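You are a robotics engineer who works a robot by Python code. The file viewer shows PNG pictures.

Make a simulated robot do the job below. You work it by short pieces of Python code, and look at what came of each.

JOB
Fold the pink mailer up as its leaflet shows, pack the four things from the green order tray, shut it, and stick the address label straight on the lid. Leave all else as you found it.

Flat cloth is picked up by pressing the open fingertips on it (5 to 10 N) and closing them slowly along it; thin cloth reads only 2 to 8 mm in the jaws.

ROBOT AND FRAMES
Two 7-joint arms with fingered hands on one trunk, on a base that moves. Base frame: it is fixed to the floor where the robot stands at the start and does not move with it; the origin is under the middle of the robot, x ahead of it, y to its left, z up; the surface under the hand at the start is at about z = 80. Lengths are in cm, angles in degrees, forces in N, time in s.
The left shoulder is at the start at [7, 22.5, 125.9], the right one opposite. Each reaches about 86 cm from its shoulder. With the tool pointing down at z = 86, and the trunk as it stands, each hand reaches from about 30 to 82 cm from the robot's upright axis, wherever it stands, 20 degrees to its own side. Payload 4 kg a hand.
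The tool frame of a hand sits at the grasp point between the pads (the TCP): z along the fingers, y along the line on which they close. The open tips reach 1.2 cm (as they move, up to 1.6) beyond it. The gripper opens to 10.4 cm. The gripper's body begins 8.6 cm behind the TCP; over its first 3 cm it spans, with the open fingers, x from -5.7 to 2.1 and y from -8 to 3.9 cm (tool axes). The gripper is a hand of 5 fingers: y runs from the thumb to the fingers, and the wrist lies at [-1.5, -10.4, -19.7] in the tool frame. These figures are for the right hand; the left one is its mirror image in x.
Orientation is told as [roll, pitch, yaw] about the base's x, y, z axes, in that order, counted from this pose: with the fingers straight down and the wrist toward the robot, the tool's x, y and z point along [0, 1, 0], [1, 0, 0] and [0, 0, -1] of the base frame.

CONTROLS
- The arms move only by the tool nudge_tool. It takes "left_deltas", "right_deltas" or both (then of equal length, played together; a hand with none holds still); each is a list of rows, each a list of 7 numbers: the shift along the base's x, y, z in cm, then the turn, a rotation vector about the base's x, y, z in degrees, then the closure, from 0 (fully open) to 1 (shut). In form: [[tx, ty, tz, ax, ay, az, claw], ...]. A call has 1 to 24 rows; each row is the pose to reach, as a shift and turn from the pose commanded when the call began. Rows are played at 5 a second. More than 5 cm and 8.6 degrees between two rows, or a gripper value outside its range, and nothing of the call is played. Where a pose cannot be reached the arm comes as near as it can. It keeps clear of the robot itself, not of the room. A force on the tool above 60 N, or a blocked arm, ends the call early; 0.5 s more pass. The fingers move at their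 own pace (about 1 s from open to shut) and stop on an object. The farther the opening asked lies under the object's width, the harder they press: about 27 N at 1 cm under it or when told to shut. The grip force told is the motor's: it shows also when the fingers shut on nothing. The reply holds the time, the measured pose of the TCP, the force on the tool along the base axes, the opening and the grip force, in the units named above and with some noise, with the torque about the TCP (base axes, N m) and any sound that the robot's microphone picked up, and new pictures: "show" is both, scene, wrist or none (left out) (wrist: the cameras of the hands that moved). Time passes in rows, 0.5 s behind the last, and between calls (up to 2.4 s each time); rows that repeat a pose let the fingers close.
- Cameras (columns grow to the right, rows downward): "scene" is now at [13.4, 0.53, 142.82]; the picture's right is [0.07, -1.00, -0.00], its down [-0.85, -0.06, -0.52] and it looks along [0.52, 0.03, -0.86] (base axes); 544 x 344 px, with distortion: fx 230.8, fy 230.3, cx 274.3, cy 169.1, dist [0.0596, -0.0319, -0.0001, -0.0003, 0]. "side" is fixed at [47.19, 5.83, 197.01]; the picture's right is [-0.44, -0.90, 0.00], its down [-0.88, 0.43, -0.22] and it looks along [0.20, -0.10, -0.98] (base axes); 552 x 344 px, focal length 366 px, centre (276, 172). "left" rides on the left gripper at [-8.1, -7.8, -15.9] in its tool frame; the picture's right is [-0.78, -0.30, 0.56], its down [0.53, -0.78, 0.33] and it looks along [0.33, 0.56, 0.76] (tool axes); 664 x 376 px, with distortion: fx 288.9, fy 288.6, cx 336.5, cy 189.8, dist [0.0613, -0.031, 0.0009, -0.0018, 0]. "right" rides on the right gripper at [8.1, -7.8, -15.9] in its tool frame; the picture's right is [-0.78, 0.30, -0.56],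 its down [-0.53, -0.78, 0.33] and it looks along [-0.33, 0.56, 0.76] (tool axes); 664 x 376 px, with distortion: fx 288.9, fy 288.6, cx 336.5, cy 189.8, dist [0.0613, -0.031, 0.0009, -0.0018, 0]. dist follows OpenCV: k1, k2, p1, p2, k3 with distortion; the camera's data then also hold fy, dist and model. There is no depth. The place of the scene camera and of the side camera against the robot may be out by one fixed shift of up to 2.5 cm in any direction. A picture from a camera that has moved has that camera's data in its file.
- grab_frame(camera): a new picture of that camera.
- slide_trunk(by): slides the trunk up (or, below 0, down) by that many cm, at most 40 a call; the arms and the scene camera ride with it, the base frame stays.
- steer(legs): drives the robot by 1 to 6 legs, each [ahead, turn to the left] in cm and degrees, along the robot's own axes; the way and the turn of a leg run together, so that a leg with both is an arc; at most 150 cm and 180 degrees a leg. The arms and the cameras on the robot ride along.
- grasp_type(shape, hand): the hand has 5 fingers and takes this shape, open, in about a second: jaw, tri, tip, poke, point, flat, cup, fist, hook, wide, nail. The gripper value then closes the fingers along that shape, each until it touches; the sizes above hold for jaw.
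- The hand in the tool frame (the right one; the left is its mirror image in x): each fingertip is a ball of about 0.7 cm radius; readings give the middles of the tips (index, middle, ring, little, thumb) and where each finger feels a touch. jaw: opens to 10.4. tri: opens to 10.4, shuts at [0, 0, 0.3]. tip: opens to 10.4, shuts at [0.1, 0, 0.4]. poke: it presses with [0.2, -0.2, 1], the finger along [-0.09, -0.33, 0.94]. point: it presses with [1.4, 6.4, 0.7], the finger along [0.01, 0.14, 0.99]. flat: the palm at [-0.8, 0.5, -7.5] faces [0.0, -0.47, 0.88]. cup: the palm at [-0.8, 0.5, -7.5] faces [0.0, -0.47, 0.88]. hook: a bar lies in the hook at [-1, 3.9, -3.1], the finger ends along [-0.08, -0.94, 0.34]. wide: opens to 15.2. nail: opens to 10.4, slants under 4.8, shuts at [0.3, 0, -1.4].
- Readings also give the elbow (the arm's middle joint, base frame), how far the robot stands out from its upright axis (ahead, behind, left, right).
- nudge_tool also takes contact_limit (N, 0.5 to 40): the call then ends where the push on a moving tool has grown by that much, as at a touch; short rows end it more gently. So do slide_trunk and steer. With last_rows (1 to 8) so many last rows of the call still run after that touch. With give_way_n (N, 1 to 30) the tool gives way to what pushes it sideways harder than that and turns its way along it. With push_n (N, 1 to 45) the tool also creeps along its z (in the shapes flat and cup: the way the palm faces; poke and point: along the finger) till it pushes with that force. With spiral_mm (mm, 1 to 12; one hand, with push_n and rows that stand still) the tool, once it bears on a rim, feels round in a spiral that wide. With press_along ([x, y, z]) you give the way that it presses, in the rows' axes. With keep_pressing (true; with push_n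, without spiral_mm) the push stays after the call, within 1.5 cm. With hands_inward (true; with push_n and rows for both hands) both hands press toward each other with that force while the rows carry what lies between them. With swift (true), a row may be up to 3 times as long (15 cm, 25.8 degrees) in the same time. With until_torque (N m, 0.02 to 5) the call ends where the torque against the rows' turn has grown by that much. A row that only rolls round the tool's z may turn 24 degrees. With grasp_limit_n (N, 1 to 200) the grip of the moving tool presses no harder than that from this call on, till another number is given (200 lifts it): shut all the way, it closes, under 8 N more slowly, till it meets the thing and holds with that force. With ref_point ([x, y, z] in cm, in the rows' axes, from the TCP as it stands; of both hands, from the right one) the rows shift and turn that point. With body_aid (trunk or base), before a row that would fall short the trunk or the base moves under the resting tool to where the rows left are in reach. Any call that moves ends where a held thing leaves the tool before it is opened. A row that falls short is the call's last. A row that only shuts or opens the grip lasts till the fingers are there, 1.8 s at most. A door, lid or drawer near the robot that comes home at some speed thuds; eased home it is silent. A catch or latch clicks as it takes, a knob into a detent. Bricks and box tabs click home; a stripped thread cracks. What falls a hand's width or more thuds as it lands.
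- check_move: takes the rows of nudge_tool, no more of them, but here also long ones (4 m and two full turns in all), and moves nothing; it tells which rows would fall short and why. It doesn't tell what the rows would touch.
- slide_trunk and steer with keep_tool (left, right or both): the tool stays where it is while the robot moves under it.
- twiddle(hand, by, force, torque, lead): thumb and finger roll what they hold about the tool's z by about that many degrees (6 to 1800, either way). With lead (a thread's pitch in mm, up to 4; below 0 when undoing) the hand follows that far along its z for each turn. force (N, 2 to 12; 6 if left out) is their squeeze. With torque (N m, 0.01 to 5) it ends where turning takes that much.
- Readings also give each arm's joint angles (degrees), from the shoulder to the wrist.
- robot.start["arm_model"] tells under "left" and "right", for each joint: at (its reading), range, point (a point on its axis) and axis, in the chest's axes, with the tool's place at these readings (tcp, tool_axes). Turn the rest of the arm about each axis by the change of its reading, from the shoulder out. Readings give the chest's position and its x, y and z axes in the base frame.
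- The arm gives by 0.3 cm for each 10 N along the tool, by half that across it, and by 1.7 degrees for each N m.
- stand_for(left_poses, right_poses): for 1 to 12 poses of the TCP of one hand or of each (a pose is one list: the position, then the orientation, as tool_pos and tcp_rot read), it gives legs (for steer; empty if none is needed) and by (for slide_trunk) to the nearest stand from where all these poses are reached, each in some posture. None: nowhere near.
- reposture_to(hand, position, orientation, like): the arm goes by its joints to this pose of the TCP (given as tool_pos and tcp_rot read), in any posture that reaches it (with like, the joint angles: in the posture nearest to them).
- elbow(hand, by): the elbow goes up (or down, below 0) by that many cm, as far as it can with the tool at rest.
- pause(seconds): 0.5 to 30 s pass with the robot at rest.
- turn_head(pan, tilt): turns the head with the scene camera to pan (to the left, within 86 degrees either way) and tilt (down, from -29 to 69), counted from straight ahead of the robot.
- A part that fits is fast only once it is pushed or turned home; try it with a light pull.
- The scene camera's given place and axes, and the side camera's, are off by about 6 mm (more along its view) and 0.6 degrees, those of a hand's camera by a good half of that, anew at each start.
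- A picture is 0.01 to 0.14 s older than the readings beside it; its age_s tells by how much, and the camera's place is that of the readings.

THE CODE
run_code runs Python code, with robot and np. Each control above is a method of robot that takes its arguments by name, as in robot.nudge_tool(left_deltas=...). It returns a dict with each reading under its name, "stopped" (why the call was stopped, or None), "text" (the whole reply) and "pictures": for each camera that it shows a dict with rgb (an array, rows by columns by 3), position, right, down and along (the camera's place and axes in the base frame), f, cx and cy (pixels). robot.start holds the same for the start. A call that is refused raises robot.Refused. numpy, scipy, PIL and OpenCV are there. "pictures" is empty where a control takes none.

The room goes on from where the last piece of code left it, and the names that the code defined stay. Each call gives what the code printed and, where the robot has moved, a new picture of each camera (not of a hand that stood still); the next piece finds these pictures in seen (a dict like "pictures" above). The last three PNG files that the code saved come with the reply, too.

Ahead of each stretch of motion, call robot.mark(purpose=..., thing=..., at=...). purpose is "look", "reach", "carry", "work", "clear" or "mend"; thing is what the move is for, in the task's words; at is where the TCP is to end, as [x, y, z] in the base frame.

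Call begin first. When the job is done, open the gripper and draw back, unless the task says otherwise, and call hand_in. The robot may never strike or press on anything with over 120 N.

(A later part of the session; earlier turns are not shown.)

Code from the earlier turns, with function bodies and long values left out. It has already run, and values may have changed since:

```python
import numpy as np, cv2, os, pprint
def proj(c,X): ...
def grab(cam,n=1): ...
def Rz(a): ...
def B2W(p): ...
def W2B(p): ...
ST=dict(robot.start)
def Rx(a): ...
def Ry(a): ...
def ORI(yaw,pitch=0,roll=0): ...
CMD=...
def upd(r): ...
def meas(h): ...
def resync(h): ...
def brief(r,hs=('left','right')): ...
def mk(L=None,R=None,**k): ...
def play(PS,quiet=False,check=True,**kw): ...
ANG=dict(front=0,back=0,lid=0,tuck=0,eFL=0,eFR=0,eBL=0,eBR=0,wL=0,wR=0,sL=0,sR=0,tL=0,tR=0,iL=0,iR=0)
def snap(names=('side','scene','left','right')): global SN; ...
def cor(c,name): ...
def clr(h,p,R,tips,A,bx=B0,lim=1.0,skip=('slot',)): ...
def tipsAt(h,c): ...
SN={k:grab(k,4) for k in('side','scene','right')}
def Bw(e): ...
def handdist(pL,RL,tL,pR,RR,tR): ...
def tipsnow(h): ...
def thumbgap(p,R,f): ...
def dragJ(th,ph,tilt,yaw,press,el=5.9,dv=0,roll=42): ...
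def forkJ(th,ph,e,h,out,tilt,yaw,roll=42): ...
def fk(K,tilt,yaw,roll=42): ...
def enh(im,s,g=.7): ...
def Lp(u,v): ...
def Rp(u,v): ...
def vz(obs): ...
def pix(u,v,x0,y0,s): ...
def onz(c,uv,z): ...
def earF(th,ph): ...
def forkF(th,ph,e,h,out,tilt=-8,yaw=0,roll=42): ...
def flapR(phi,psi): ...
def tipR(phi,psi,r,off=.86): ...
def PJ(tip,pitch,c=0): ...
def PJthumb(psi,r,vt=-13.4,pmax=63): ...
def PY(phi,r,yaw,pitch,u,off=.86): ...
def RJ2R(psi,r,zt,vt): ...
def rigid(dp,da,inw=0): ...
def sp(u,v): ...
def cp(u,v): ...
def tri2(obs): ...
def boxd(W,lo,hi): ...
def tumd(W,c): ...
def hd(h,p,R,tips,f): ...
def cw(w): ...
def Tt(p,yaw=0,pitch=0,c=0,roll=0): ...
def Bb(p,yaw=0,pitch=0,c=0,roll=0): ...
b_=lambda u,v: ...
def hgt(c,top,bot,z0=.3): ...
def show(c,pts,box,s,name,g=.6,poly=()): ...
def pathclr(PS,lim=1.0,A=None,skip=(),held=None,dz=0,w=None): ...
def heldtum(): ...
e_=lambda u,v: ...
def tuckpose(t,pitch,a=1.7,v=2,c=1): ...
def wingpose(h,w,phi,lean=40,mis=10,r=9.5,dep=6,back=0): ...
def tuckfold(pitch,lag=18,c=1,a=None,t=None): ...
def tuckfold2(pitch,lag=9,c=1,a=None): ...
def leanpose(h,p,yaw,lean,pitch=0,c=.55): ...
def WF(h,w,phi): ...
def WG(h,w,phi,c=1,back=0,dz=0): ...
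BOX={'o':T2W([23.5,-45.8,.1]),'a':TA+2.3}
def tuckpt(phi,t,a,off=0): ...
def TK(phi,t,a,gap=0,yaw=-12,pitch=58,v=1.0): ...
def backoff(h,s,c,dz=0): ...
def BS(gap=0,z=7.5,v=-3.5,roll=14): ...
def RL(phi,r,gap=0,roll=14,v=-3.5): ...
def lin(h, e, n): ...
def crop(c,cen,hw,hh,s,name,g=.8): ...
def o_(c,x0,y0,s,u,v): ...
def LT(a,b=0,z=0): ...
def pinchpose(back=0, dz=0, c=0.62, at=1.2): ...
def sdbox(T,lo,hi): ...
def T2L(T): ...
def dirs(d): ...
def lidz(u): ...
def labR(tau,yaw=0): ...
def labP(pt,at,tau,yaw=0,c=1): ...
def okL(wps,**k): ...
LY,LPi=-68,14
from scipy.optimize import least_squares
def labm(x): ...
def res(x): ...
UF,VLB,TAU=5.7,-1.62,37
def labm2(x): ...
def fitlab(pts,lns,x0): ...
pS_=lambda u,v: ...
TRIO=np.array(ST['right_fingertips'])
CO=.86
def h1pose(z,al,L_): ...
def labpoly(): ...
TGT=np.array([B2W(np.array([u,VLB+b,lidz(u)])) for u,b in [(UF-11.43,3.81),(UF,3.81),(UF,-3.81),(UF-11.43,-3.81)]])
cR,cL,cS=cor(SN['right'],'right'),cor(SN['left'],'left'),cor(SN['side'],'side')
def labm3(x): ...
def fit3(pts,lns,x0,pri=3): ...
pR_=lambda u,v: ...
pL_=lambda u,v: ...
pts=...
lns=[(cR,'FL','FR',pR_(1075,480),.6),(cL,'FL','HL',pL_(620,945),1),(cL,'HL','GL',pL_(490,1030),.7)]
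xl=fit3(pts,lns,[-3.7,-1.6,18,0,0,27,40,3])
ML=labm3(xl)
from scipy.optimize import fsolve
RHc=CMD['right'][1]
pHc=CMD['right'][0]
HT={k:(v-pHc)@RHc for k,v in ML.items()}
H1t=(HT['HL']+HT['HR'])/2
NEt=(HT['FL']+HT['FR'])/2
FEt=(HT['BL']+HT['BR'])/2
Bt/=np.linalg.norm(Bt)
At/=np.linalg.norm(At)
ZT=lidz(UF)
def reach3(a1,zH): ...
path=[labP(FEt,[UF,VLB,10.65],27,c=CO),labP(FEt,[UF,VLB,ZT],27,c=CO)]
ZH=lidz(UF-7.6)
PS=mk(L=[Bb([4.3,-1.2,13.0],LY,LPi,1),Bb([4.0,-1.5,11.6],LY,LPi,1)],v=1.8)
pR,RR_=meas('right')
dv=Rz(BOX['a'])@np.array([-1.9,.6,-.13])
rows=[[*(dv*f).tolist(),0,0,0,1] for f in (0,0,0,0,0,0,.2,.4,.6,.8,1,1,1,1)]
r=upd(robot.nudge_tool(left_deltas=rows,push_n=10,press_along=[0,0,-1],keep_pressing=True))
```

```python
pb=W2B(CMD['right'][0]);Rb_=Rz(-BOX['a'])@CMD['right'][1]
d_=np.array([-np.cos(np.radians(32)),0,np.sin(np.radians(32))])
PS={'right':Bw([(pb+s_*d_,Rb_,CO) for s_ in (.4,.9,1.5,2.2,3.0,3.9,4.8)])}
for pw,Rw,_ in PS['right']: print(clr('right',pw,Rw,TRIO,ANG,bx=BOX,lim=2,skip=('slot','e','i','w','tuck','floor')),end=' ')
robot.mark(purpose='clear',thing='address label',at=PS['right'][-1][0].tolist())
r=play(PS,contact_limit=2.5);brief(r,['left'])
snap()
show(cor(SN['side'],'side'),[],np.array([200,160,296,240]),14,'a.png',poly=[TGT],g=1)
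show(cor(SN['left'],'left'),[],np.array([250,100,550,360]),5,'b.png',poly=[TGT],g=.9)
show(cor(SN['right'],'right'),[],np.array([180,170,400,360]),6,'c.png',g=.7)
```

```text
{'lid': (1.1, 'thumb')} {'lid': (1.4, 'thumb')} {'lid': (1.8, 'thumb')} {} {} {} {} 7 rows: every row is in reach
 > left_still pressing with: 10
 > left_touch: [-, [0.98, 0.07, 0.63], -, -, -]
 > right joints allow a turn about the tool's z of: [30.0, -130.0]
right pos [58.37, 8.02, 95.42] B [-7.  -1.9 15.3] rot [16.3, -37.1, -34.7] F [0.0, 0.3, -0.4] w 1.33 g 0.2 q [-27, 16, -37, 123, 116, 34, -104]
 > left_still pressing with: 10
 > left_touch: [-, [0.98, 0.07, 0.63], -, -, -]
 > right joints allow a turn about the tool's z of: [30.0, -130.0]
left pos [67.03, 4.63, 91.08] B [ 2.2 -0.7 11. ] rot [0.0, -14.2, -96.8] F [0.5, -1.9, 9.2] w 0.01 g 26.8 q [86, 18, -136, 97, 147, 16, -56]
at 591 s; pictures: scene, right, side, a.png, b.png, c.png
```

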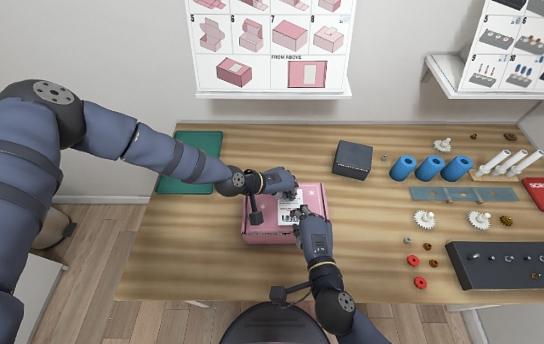

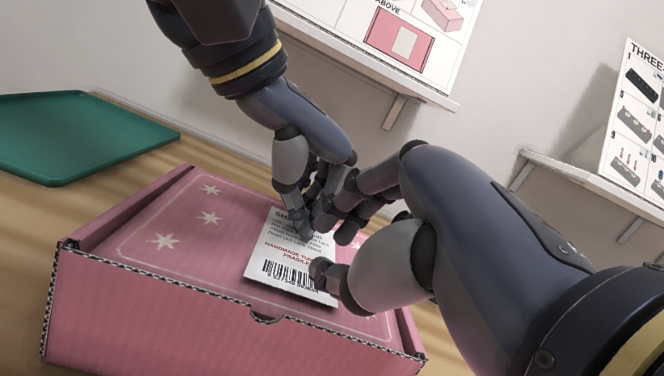

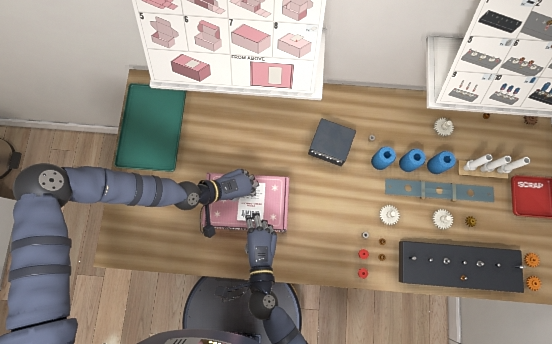

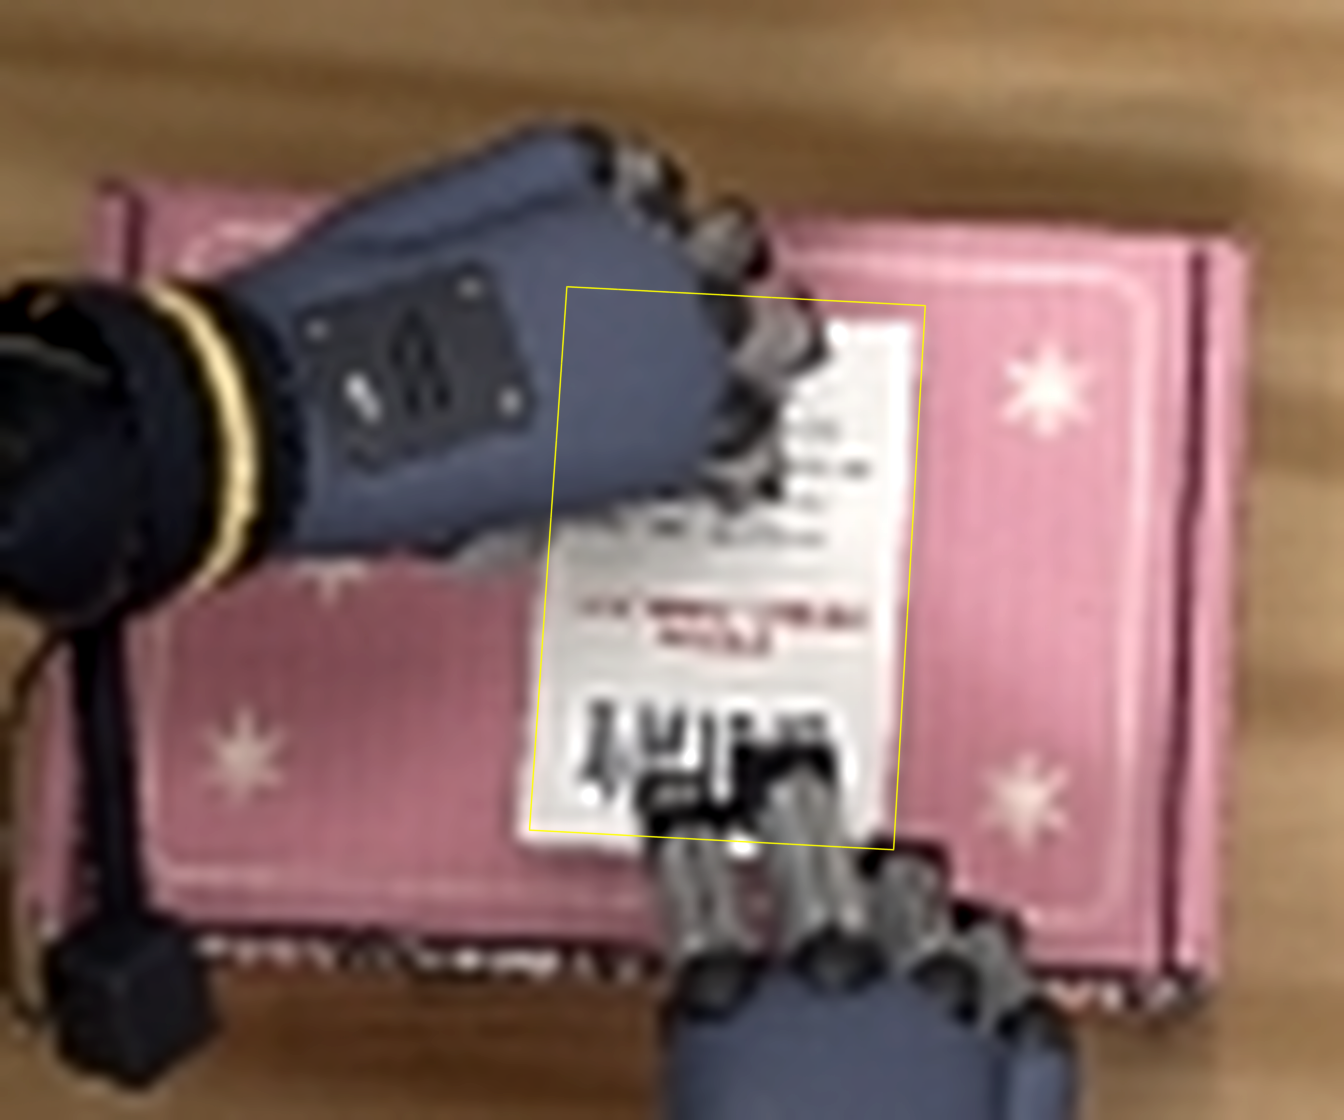

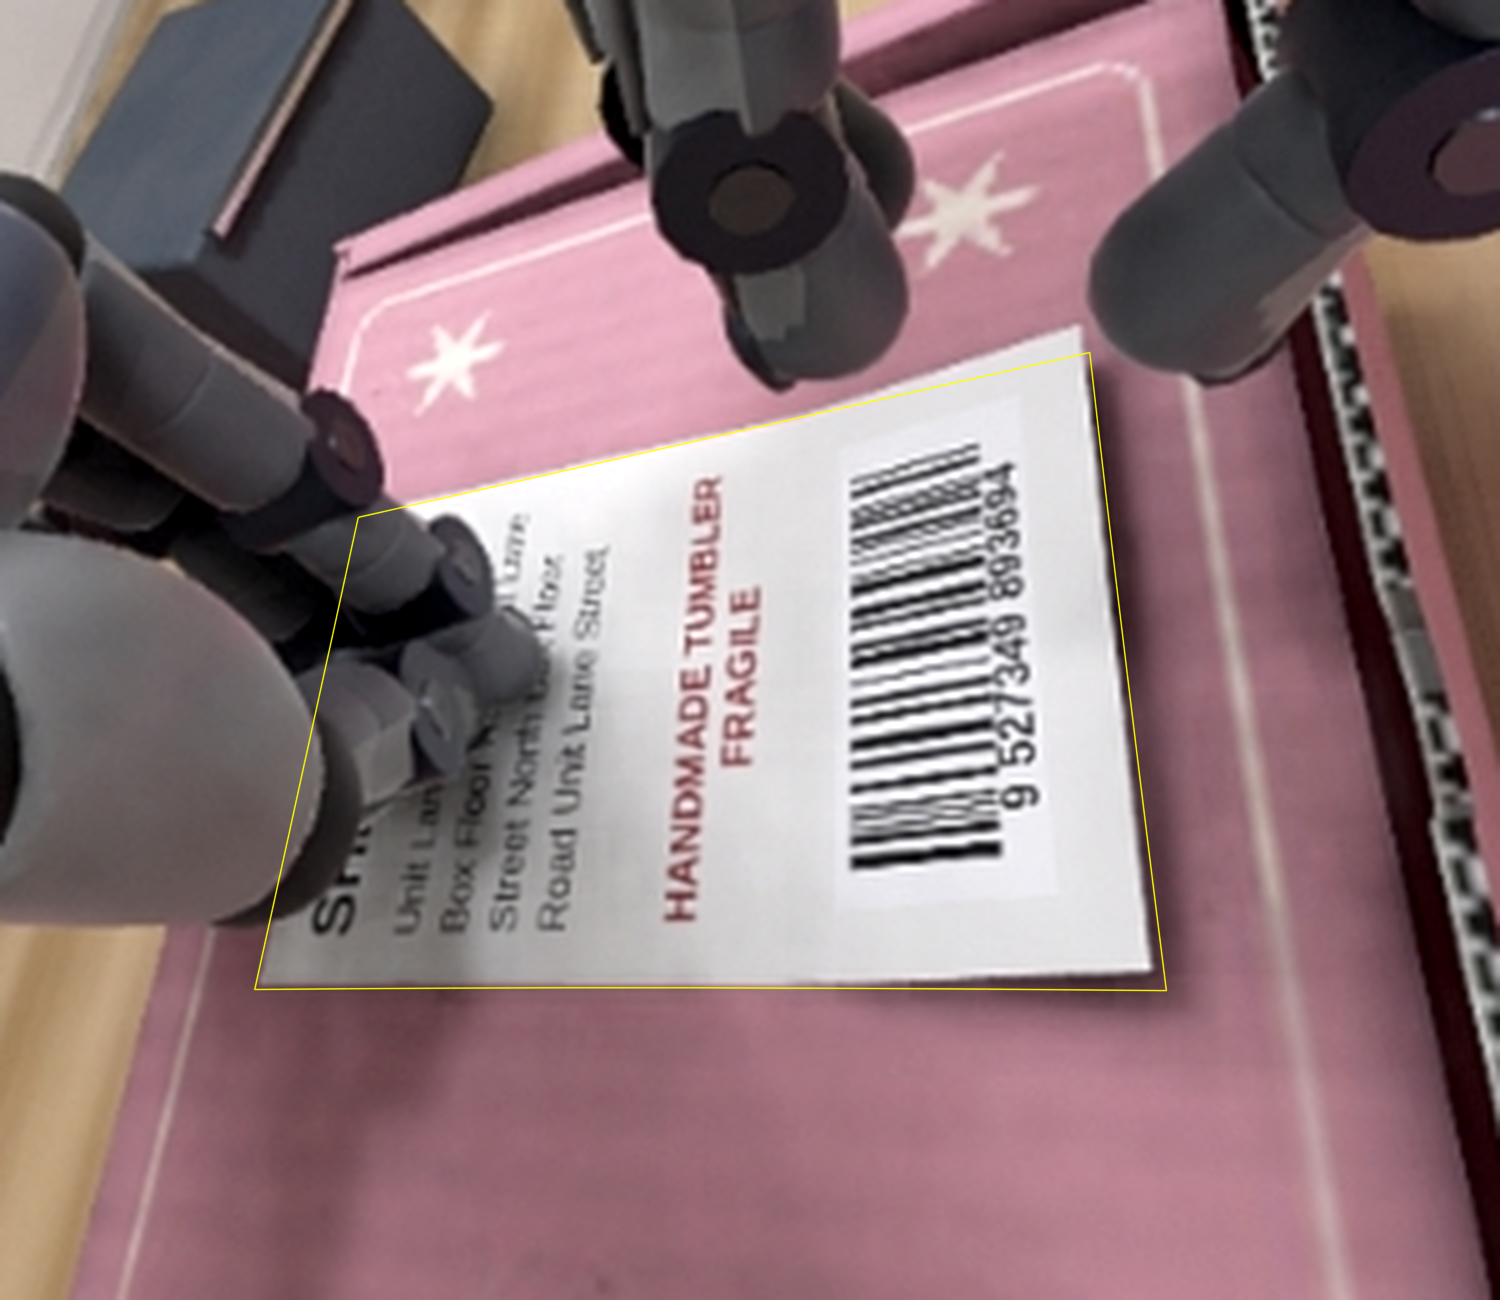

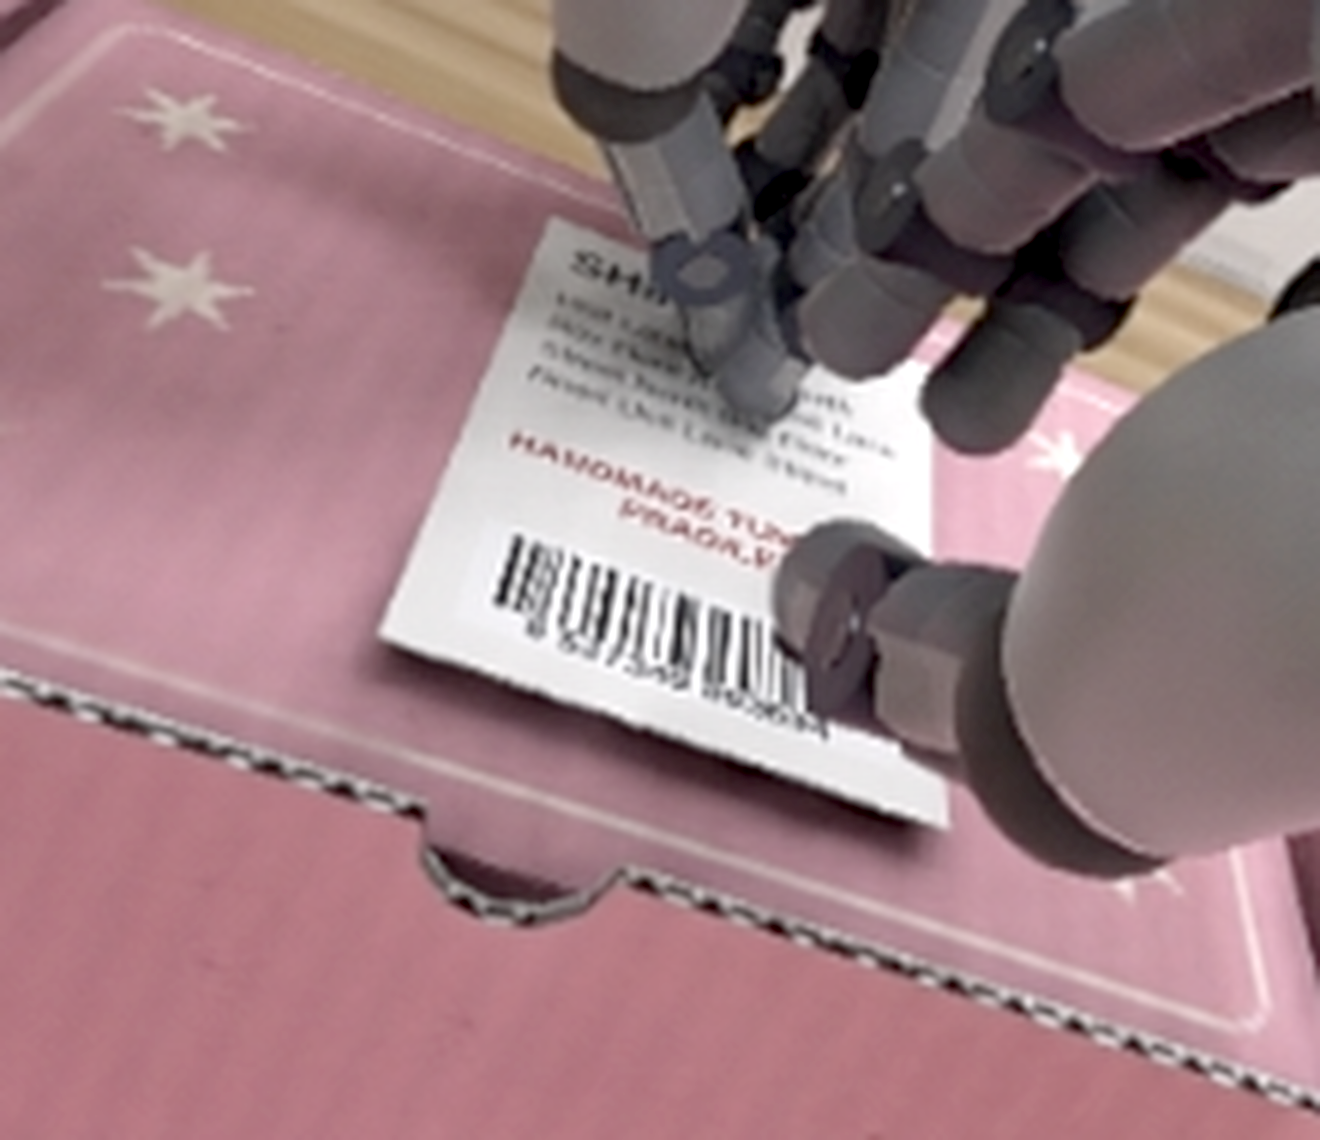

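```python
pb=W2B(CMD['right'][0])
PS=mk(R=Bw([(pb+[-1,-6,3.5],Rb_,.6),(np.array([-8,-26,23.]),ORI(8,36),0)]),v=4)
pL,RL_=meas('left');print(min(handdist(pL,RL_,tipsAt('left',1),b[0],b[1],tipsAt('right',b[2])) for b in PS['right']))
pathclr(PS,lim=2.5,A=ANG,skip=('goods',))
robot.mark(purpose='clear',thing='address label',at=PS['right'][-1][0].tolist())
r=play(PS)
q0=W2B(CMD['left'][0]);print(q0)
loop=[(1.2,-1.2),(0,-1.5),(-1.2,-1.5),(-2.4,-1.5),(-3.4,-1.5),(-4.2,-1.5),(-4.4,-1.5),(-4.4,-2.8),(-4.0,-4.0),(-2.5,-4.2),(-.5,-4.2),(1.5,-4.2),(3.3,-4.1),(4.1,-3.2),(4.2,-1.5),(4.1,.2),(3.3,1.1),(1.5,1.2),(-.5,1.2),(-2.5,1.2),(-3.9,1.1),(-4.4,.6),(-4.4,.3)]
rows=[[*(Rz(BOX['a'])@np.array([u-q0[0],v-q0[1],.07*(u-q0[0])])).tolist(),0,0,0,1] for u,v in loop]
print(robot.check_move(left_deltas=rows)['text'].split('\n')[0])
```

```text
(np.float64(5.6), 'palm', 'index')
right 8 {}
8 rows: every row is in reach
 > left_still pressing with: 10
 > left_touch: [-, [1.03, 0.08, 0.63], -, -, -]
 > right joints allow a turn about the tool's z of: [20.0, -240.0]
right pos [45.96, -12.45, 103.43] B [ -8.  -25.8  23.3] rot [0.1, -35.9, -21.4] F [0.9, 1.0, 0.3] w 9.5 g 0.1 q [-57, 57, 11, 140, 138, 26, -92]
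[ 2.18 -0.68 10.97]
every row is in reach
at 593 s; pictures: scene, right, side
```

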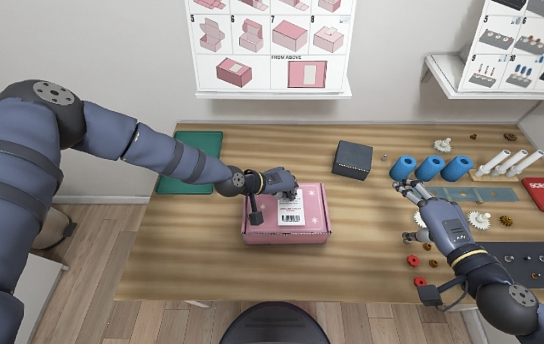

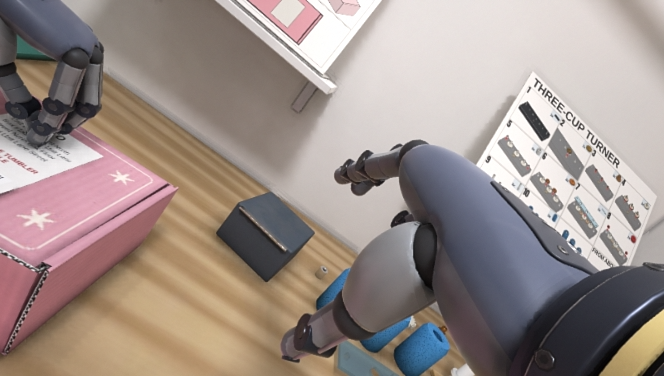

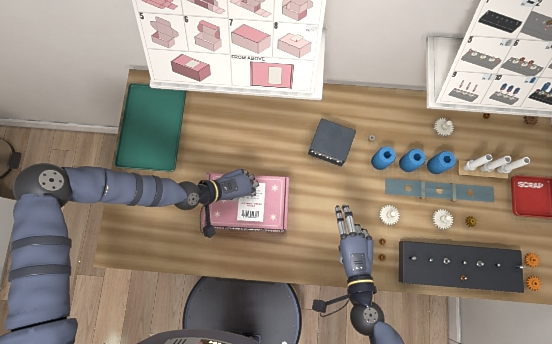

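```python
rows=[[*(Rz(BOX['a'])@np.array([u-q0[0],v-q0[1],.07*(u-q0[0])])).tolist(),0,0,0,1] for u,v in [(1.6,-1.0),(.8,-1.3),(0,-1.5),(-.8,-1.5),(-1.7,-1.5),(-2.6,-1.5),(-3.4,-1.5),(-4.0,-1.5),(-4.2,-1.5),(-4.2,-1.5)]]
robot.mark(purpose='work',thing='address label',at=B2W(np.array([-4.2,-1.5,10.5])).tolist())
r=upd(robot.nudge_tool(left_deltas=rows,push_n=9,press_along=[0,0,-1],keep_pressing=True));resync('left');brief(r,['left'])
snap()
show(cor(SN['side'],'side'),[],np.array([200,160,296,240]),14,'a.png',poly=[TGT],g=1)
show(cor(SN['left'],'left'),[],np.array([190,100,490,360]),5,'b.png',poly=[TGT],g=.9)
show(cor(SN['right'],'right'),[],np.array([0,60,220,376]),4,'c.png',g=.8)
```

```text
> left_still pressing with: 9
 > left joints allow a turn about the tool's z of: [210.0, -10.0]
left pos [61.14, 6.86, 90.8] B [-4.1 -1.6 10.7] rot [-0.1, -14.1, -96.6] F [3.4, -2.0, 8.6] w 0.01 g 27.1 q [88, 14, -142, 107, 152, 29, -59]
at 596 s; pictures: scene, left, side, a.png, b.png, c.png
```

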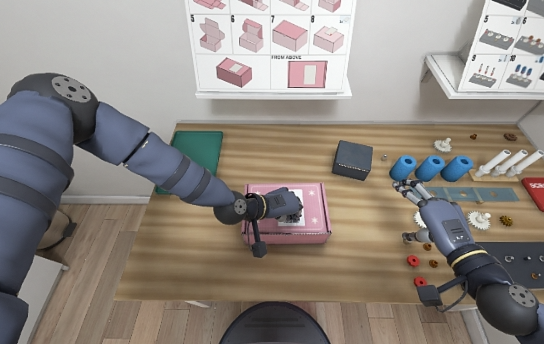

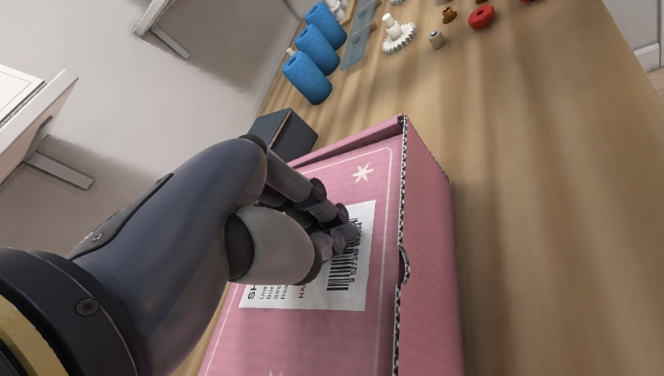

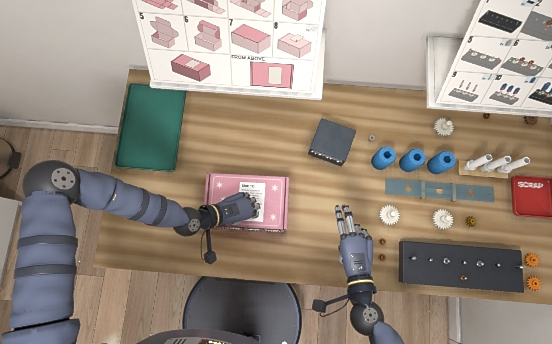

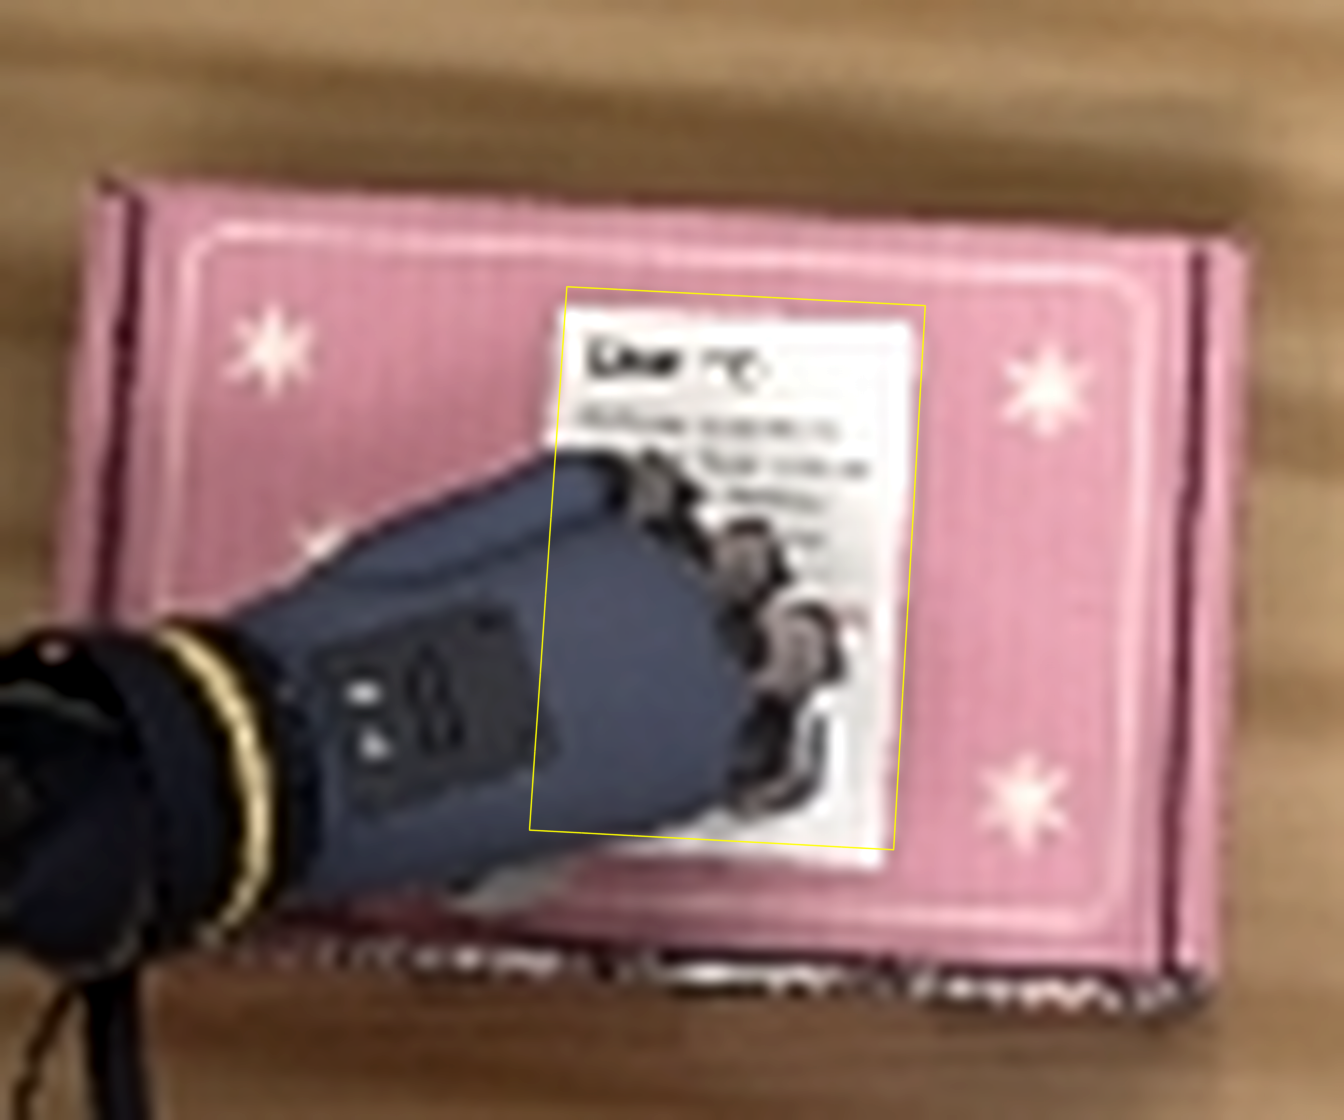

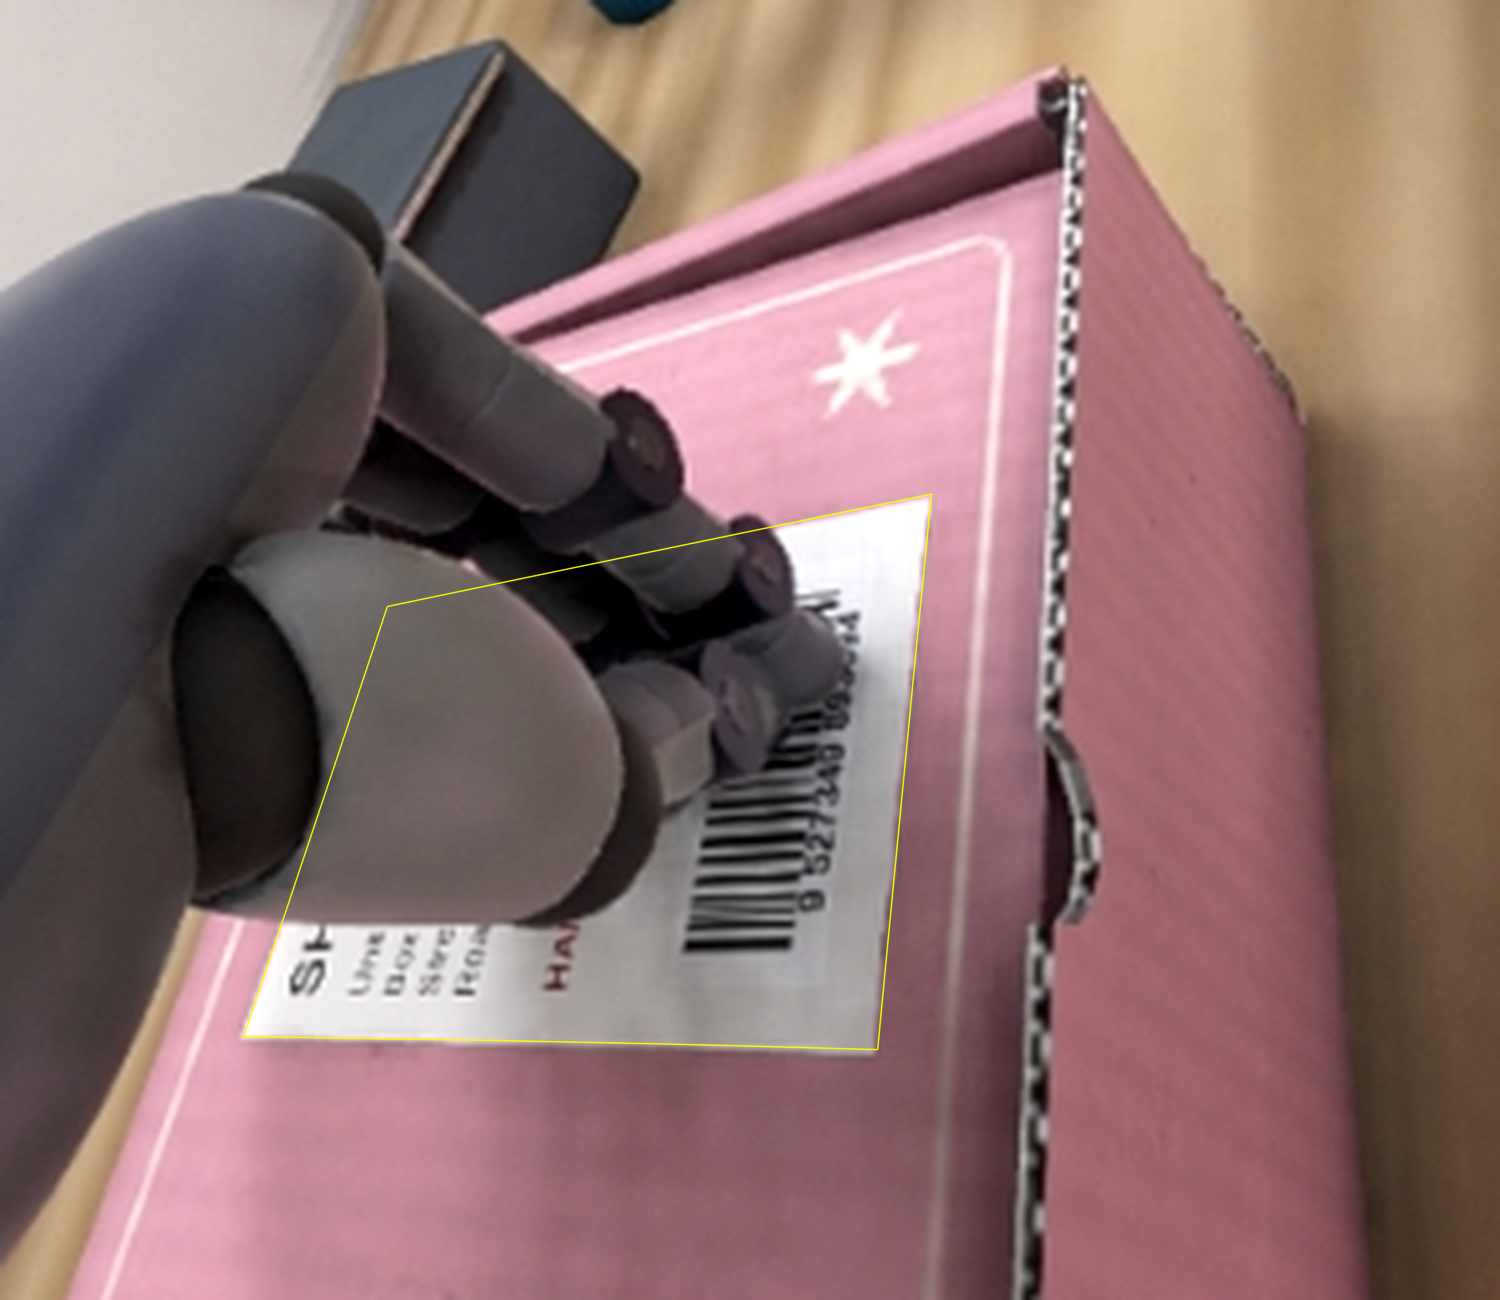

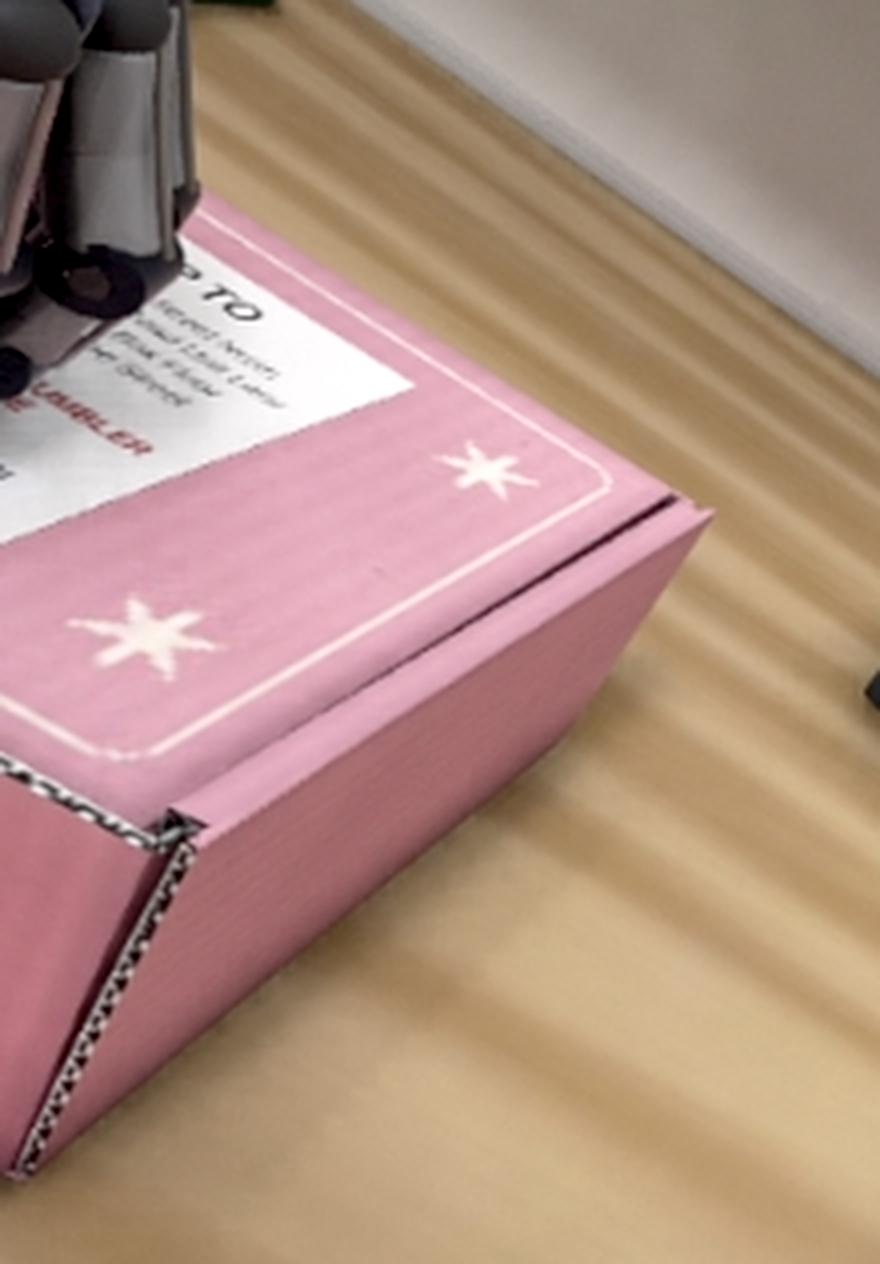

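```python
q0=W2B(CMD['left'][0])
loop=[(-4.3,-2.5),(-4.3,-3.5),(-3.9,-4.1),(-2.8,-4.2),(-1.4,-4.2),(0,-4.2),(1.4,-4.2),(2.8,-4.2),(3.8,-4.0),(4.2,-3.1),(4.2,-1.6),(4.2,-.1),(3.8,.8),(2.8,1.0),(1.4,1.0),(0,1.0),(-1.4,1.0),(-2.8,1.0),(-3.8,1.0),(-4.2,.9)]
rows=[[*(Rz(BOX['a'])@np.array([u-q0[0],v-q0[1],.06*(u-q0[0])])).tolist(),0,0,0,1] for u,v in loop]
t=robot.check_move(left_deltas=rows)['text'].split('\n')[0];print(t)
if t.startswith('every'):
    robot.mark(purpose='work',thing='address label',at=B2W(np.array([-4.2,.9,10.6])).tolist())
    r=upd(robot.nudge_tool(left_deltas=rows,push_n=8,press_along=[0,0,-1]));resync('left');brief(r,['left'])
print(okL([Bb([-4.2,2,14],LY,LPi,1),Bb([-4,14,20],-62,22,.5),Bb([-6,24,23],-50,32,0)],v=4))
print(okL([Bb([-4.2,2,14],LY,LPi,1),Bb([-4,14,20],-68,22,.5),Bb([-4,22,23],-68,30,0)],v=4))
```

```text
every row is in reach
 > left joints allow a turn about the tool's z of: [230.0, -20.0]
left pos [62.15, 9.19, 90.36] B [-4.3  1.  10.3] rot [-0.1, -14.0, -96.6] F [2.3, -0.6, 6.7] w 0.01 g 26.8 q [88, 18, -143, 108, 148, 28, -58]
(9, 'every row is in reach')
(8, 'every row is in reach')
at 603 s; pictures: scene, left, side
```

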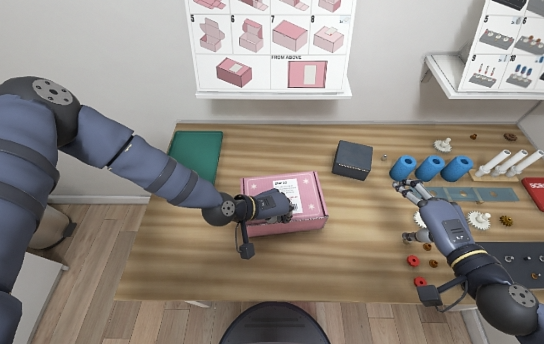

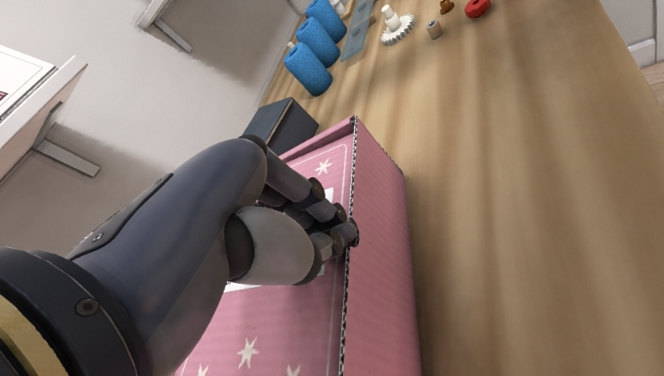

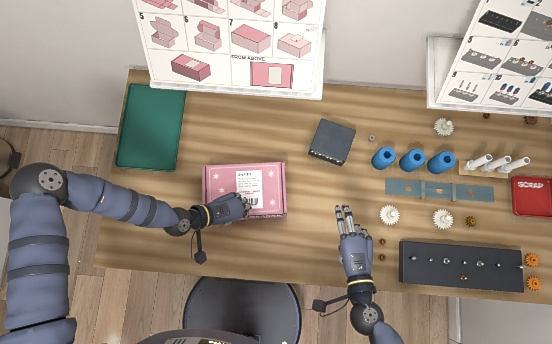

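```python
q0=W2B(CMD['left'][0])
ps=[Bb(q0+[.05,0,.7],LY,LPi,1),Bb(q0+[.1,0,2.2],LY,LPi,1),Bb(q0+[.1,.6,4.6],LY,LPi,1)]
save=[x for x in CMD['left']];CMD['left']=list(ps[-1])
ps+=mk(L=[Bb([-4,10,20.5],-64,21,.55),Bb([-5,24,24],-52,32,0)],v=4,ease=True)['left'];CMD['left']=save
PS={'left':ps}
robot.mark(purpose='clear',thing='pink mailer',at=ps[-1][0].tolist())
r=play(PS)
fr=[grab('side') for _ in range(6)]
SDE=cor(fr[0],'side');SDE['rgb']=np.mean([f['rgb'].astype(float) for f in fr],0).astype(np.uint8)
crop(SDE,(245,190),52,38,14,'a.png',g=1.2)
fr=[grab('scene') for _ in range(6)]
SCE=cor(fr[0],'scene');SCE['rgb']=np.mean([f['rgb'].astype(float) for f in fr],0).astype(np.uint8)
crop(SCE,(283,204),52,38,14,'b.png',g=1.2)
snap()
show(cor(SN['right'],'right'),[],np.array([0,40,240,340]),5,'c.png',g=.8)
```

```text
11 rows: every row is in reach
 > left joints allow a turn about the tool's z of: [0.0, 0.0]
left pos [72.61, 29.78, 103.97] B [-5.2 24.  23.9] rot [0.0, -31.7, -81.3] F [0.0, 0.5, 0.2] w 9.33 g 0.0 q [82, 87, -124, 129, 56, 10, 4]
a.png 193 152 14
b.png 231 166 14
at 611 s; pictures: scene, left, side, a.png, b.png, c.png
```

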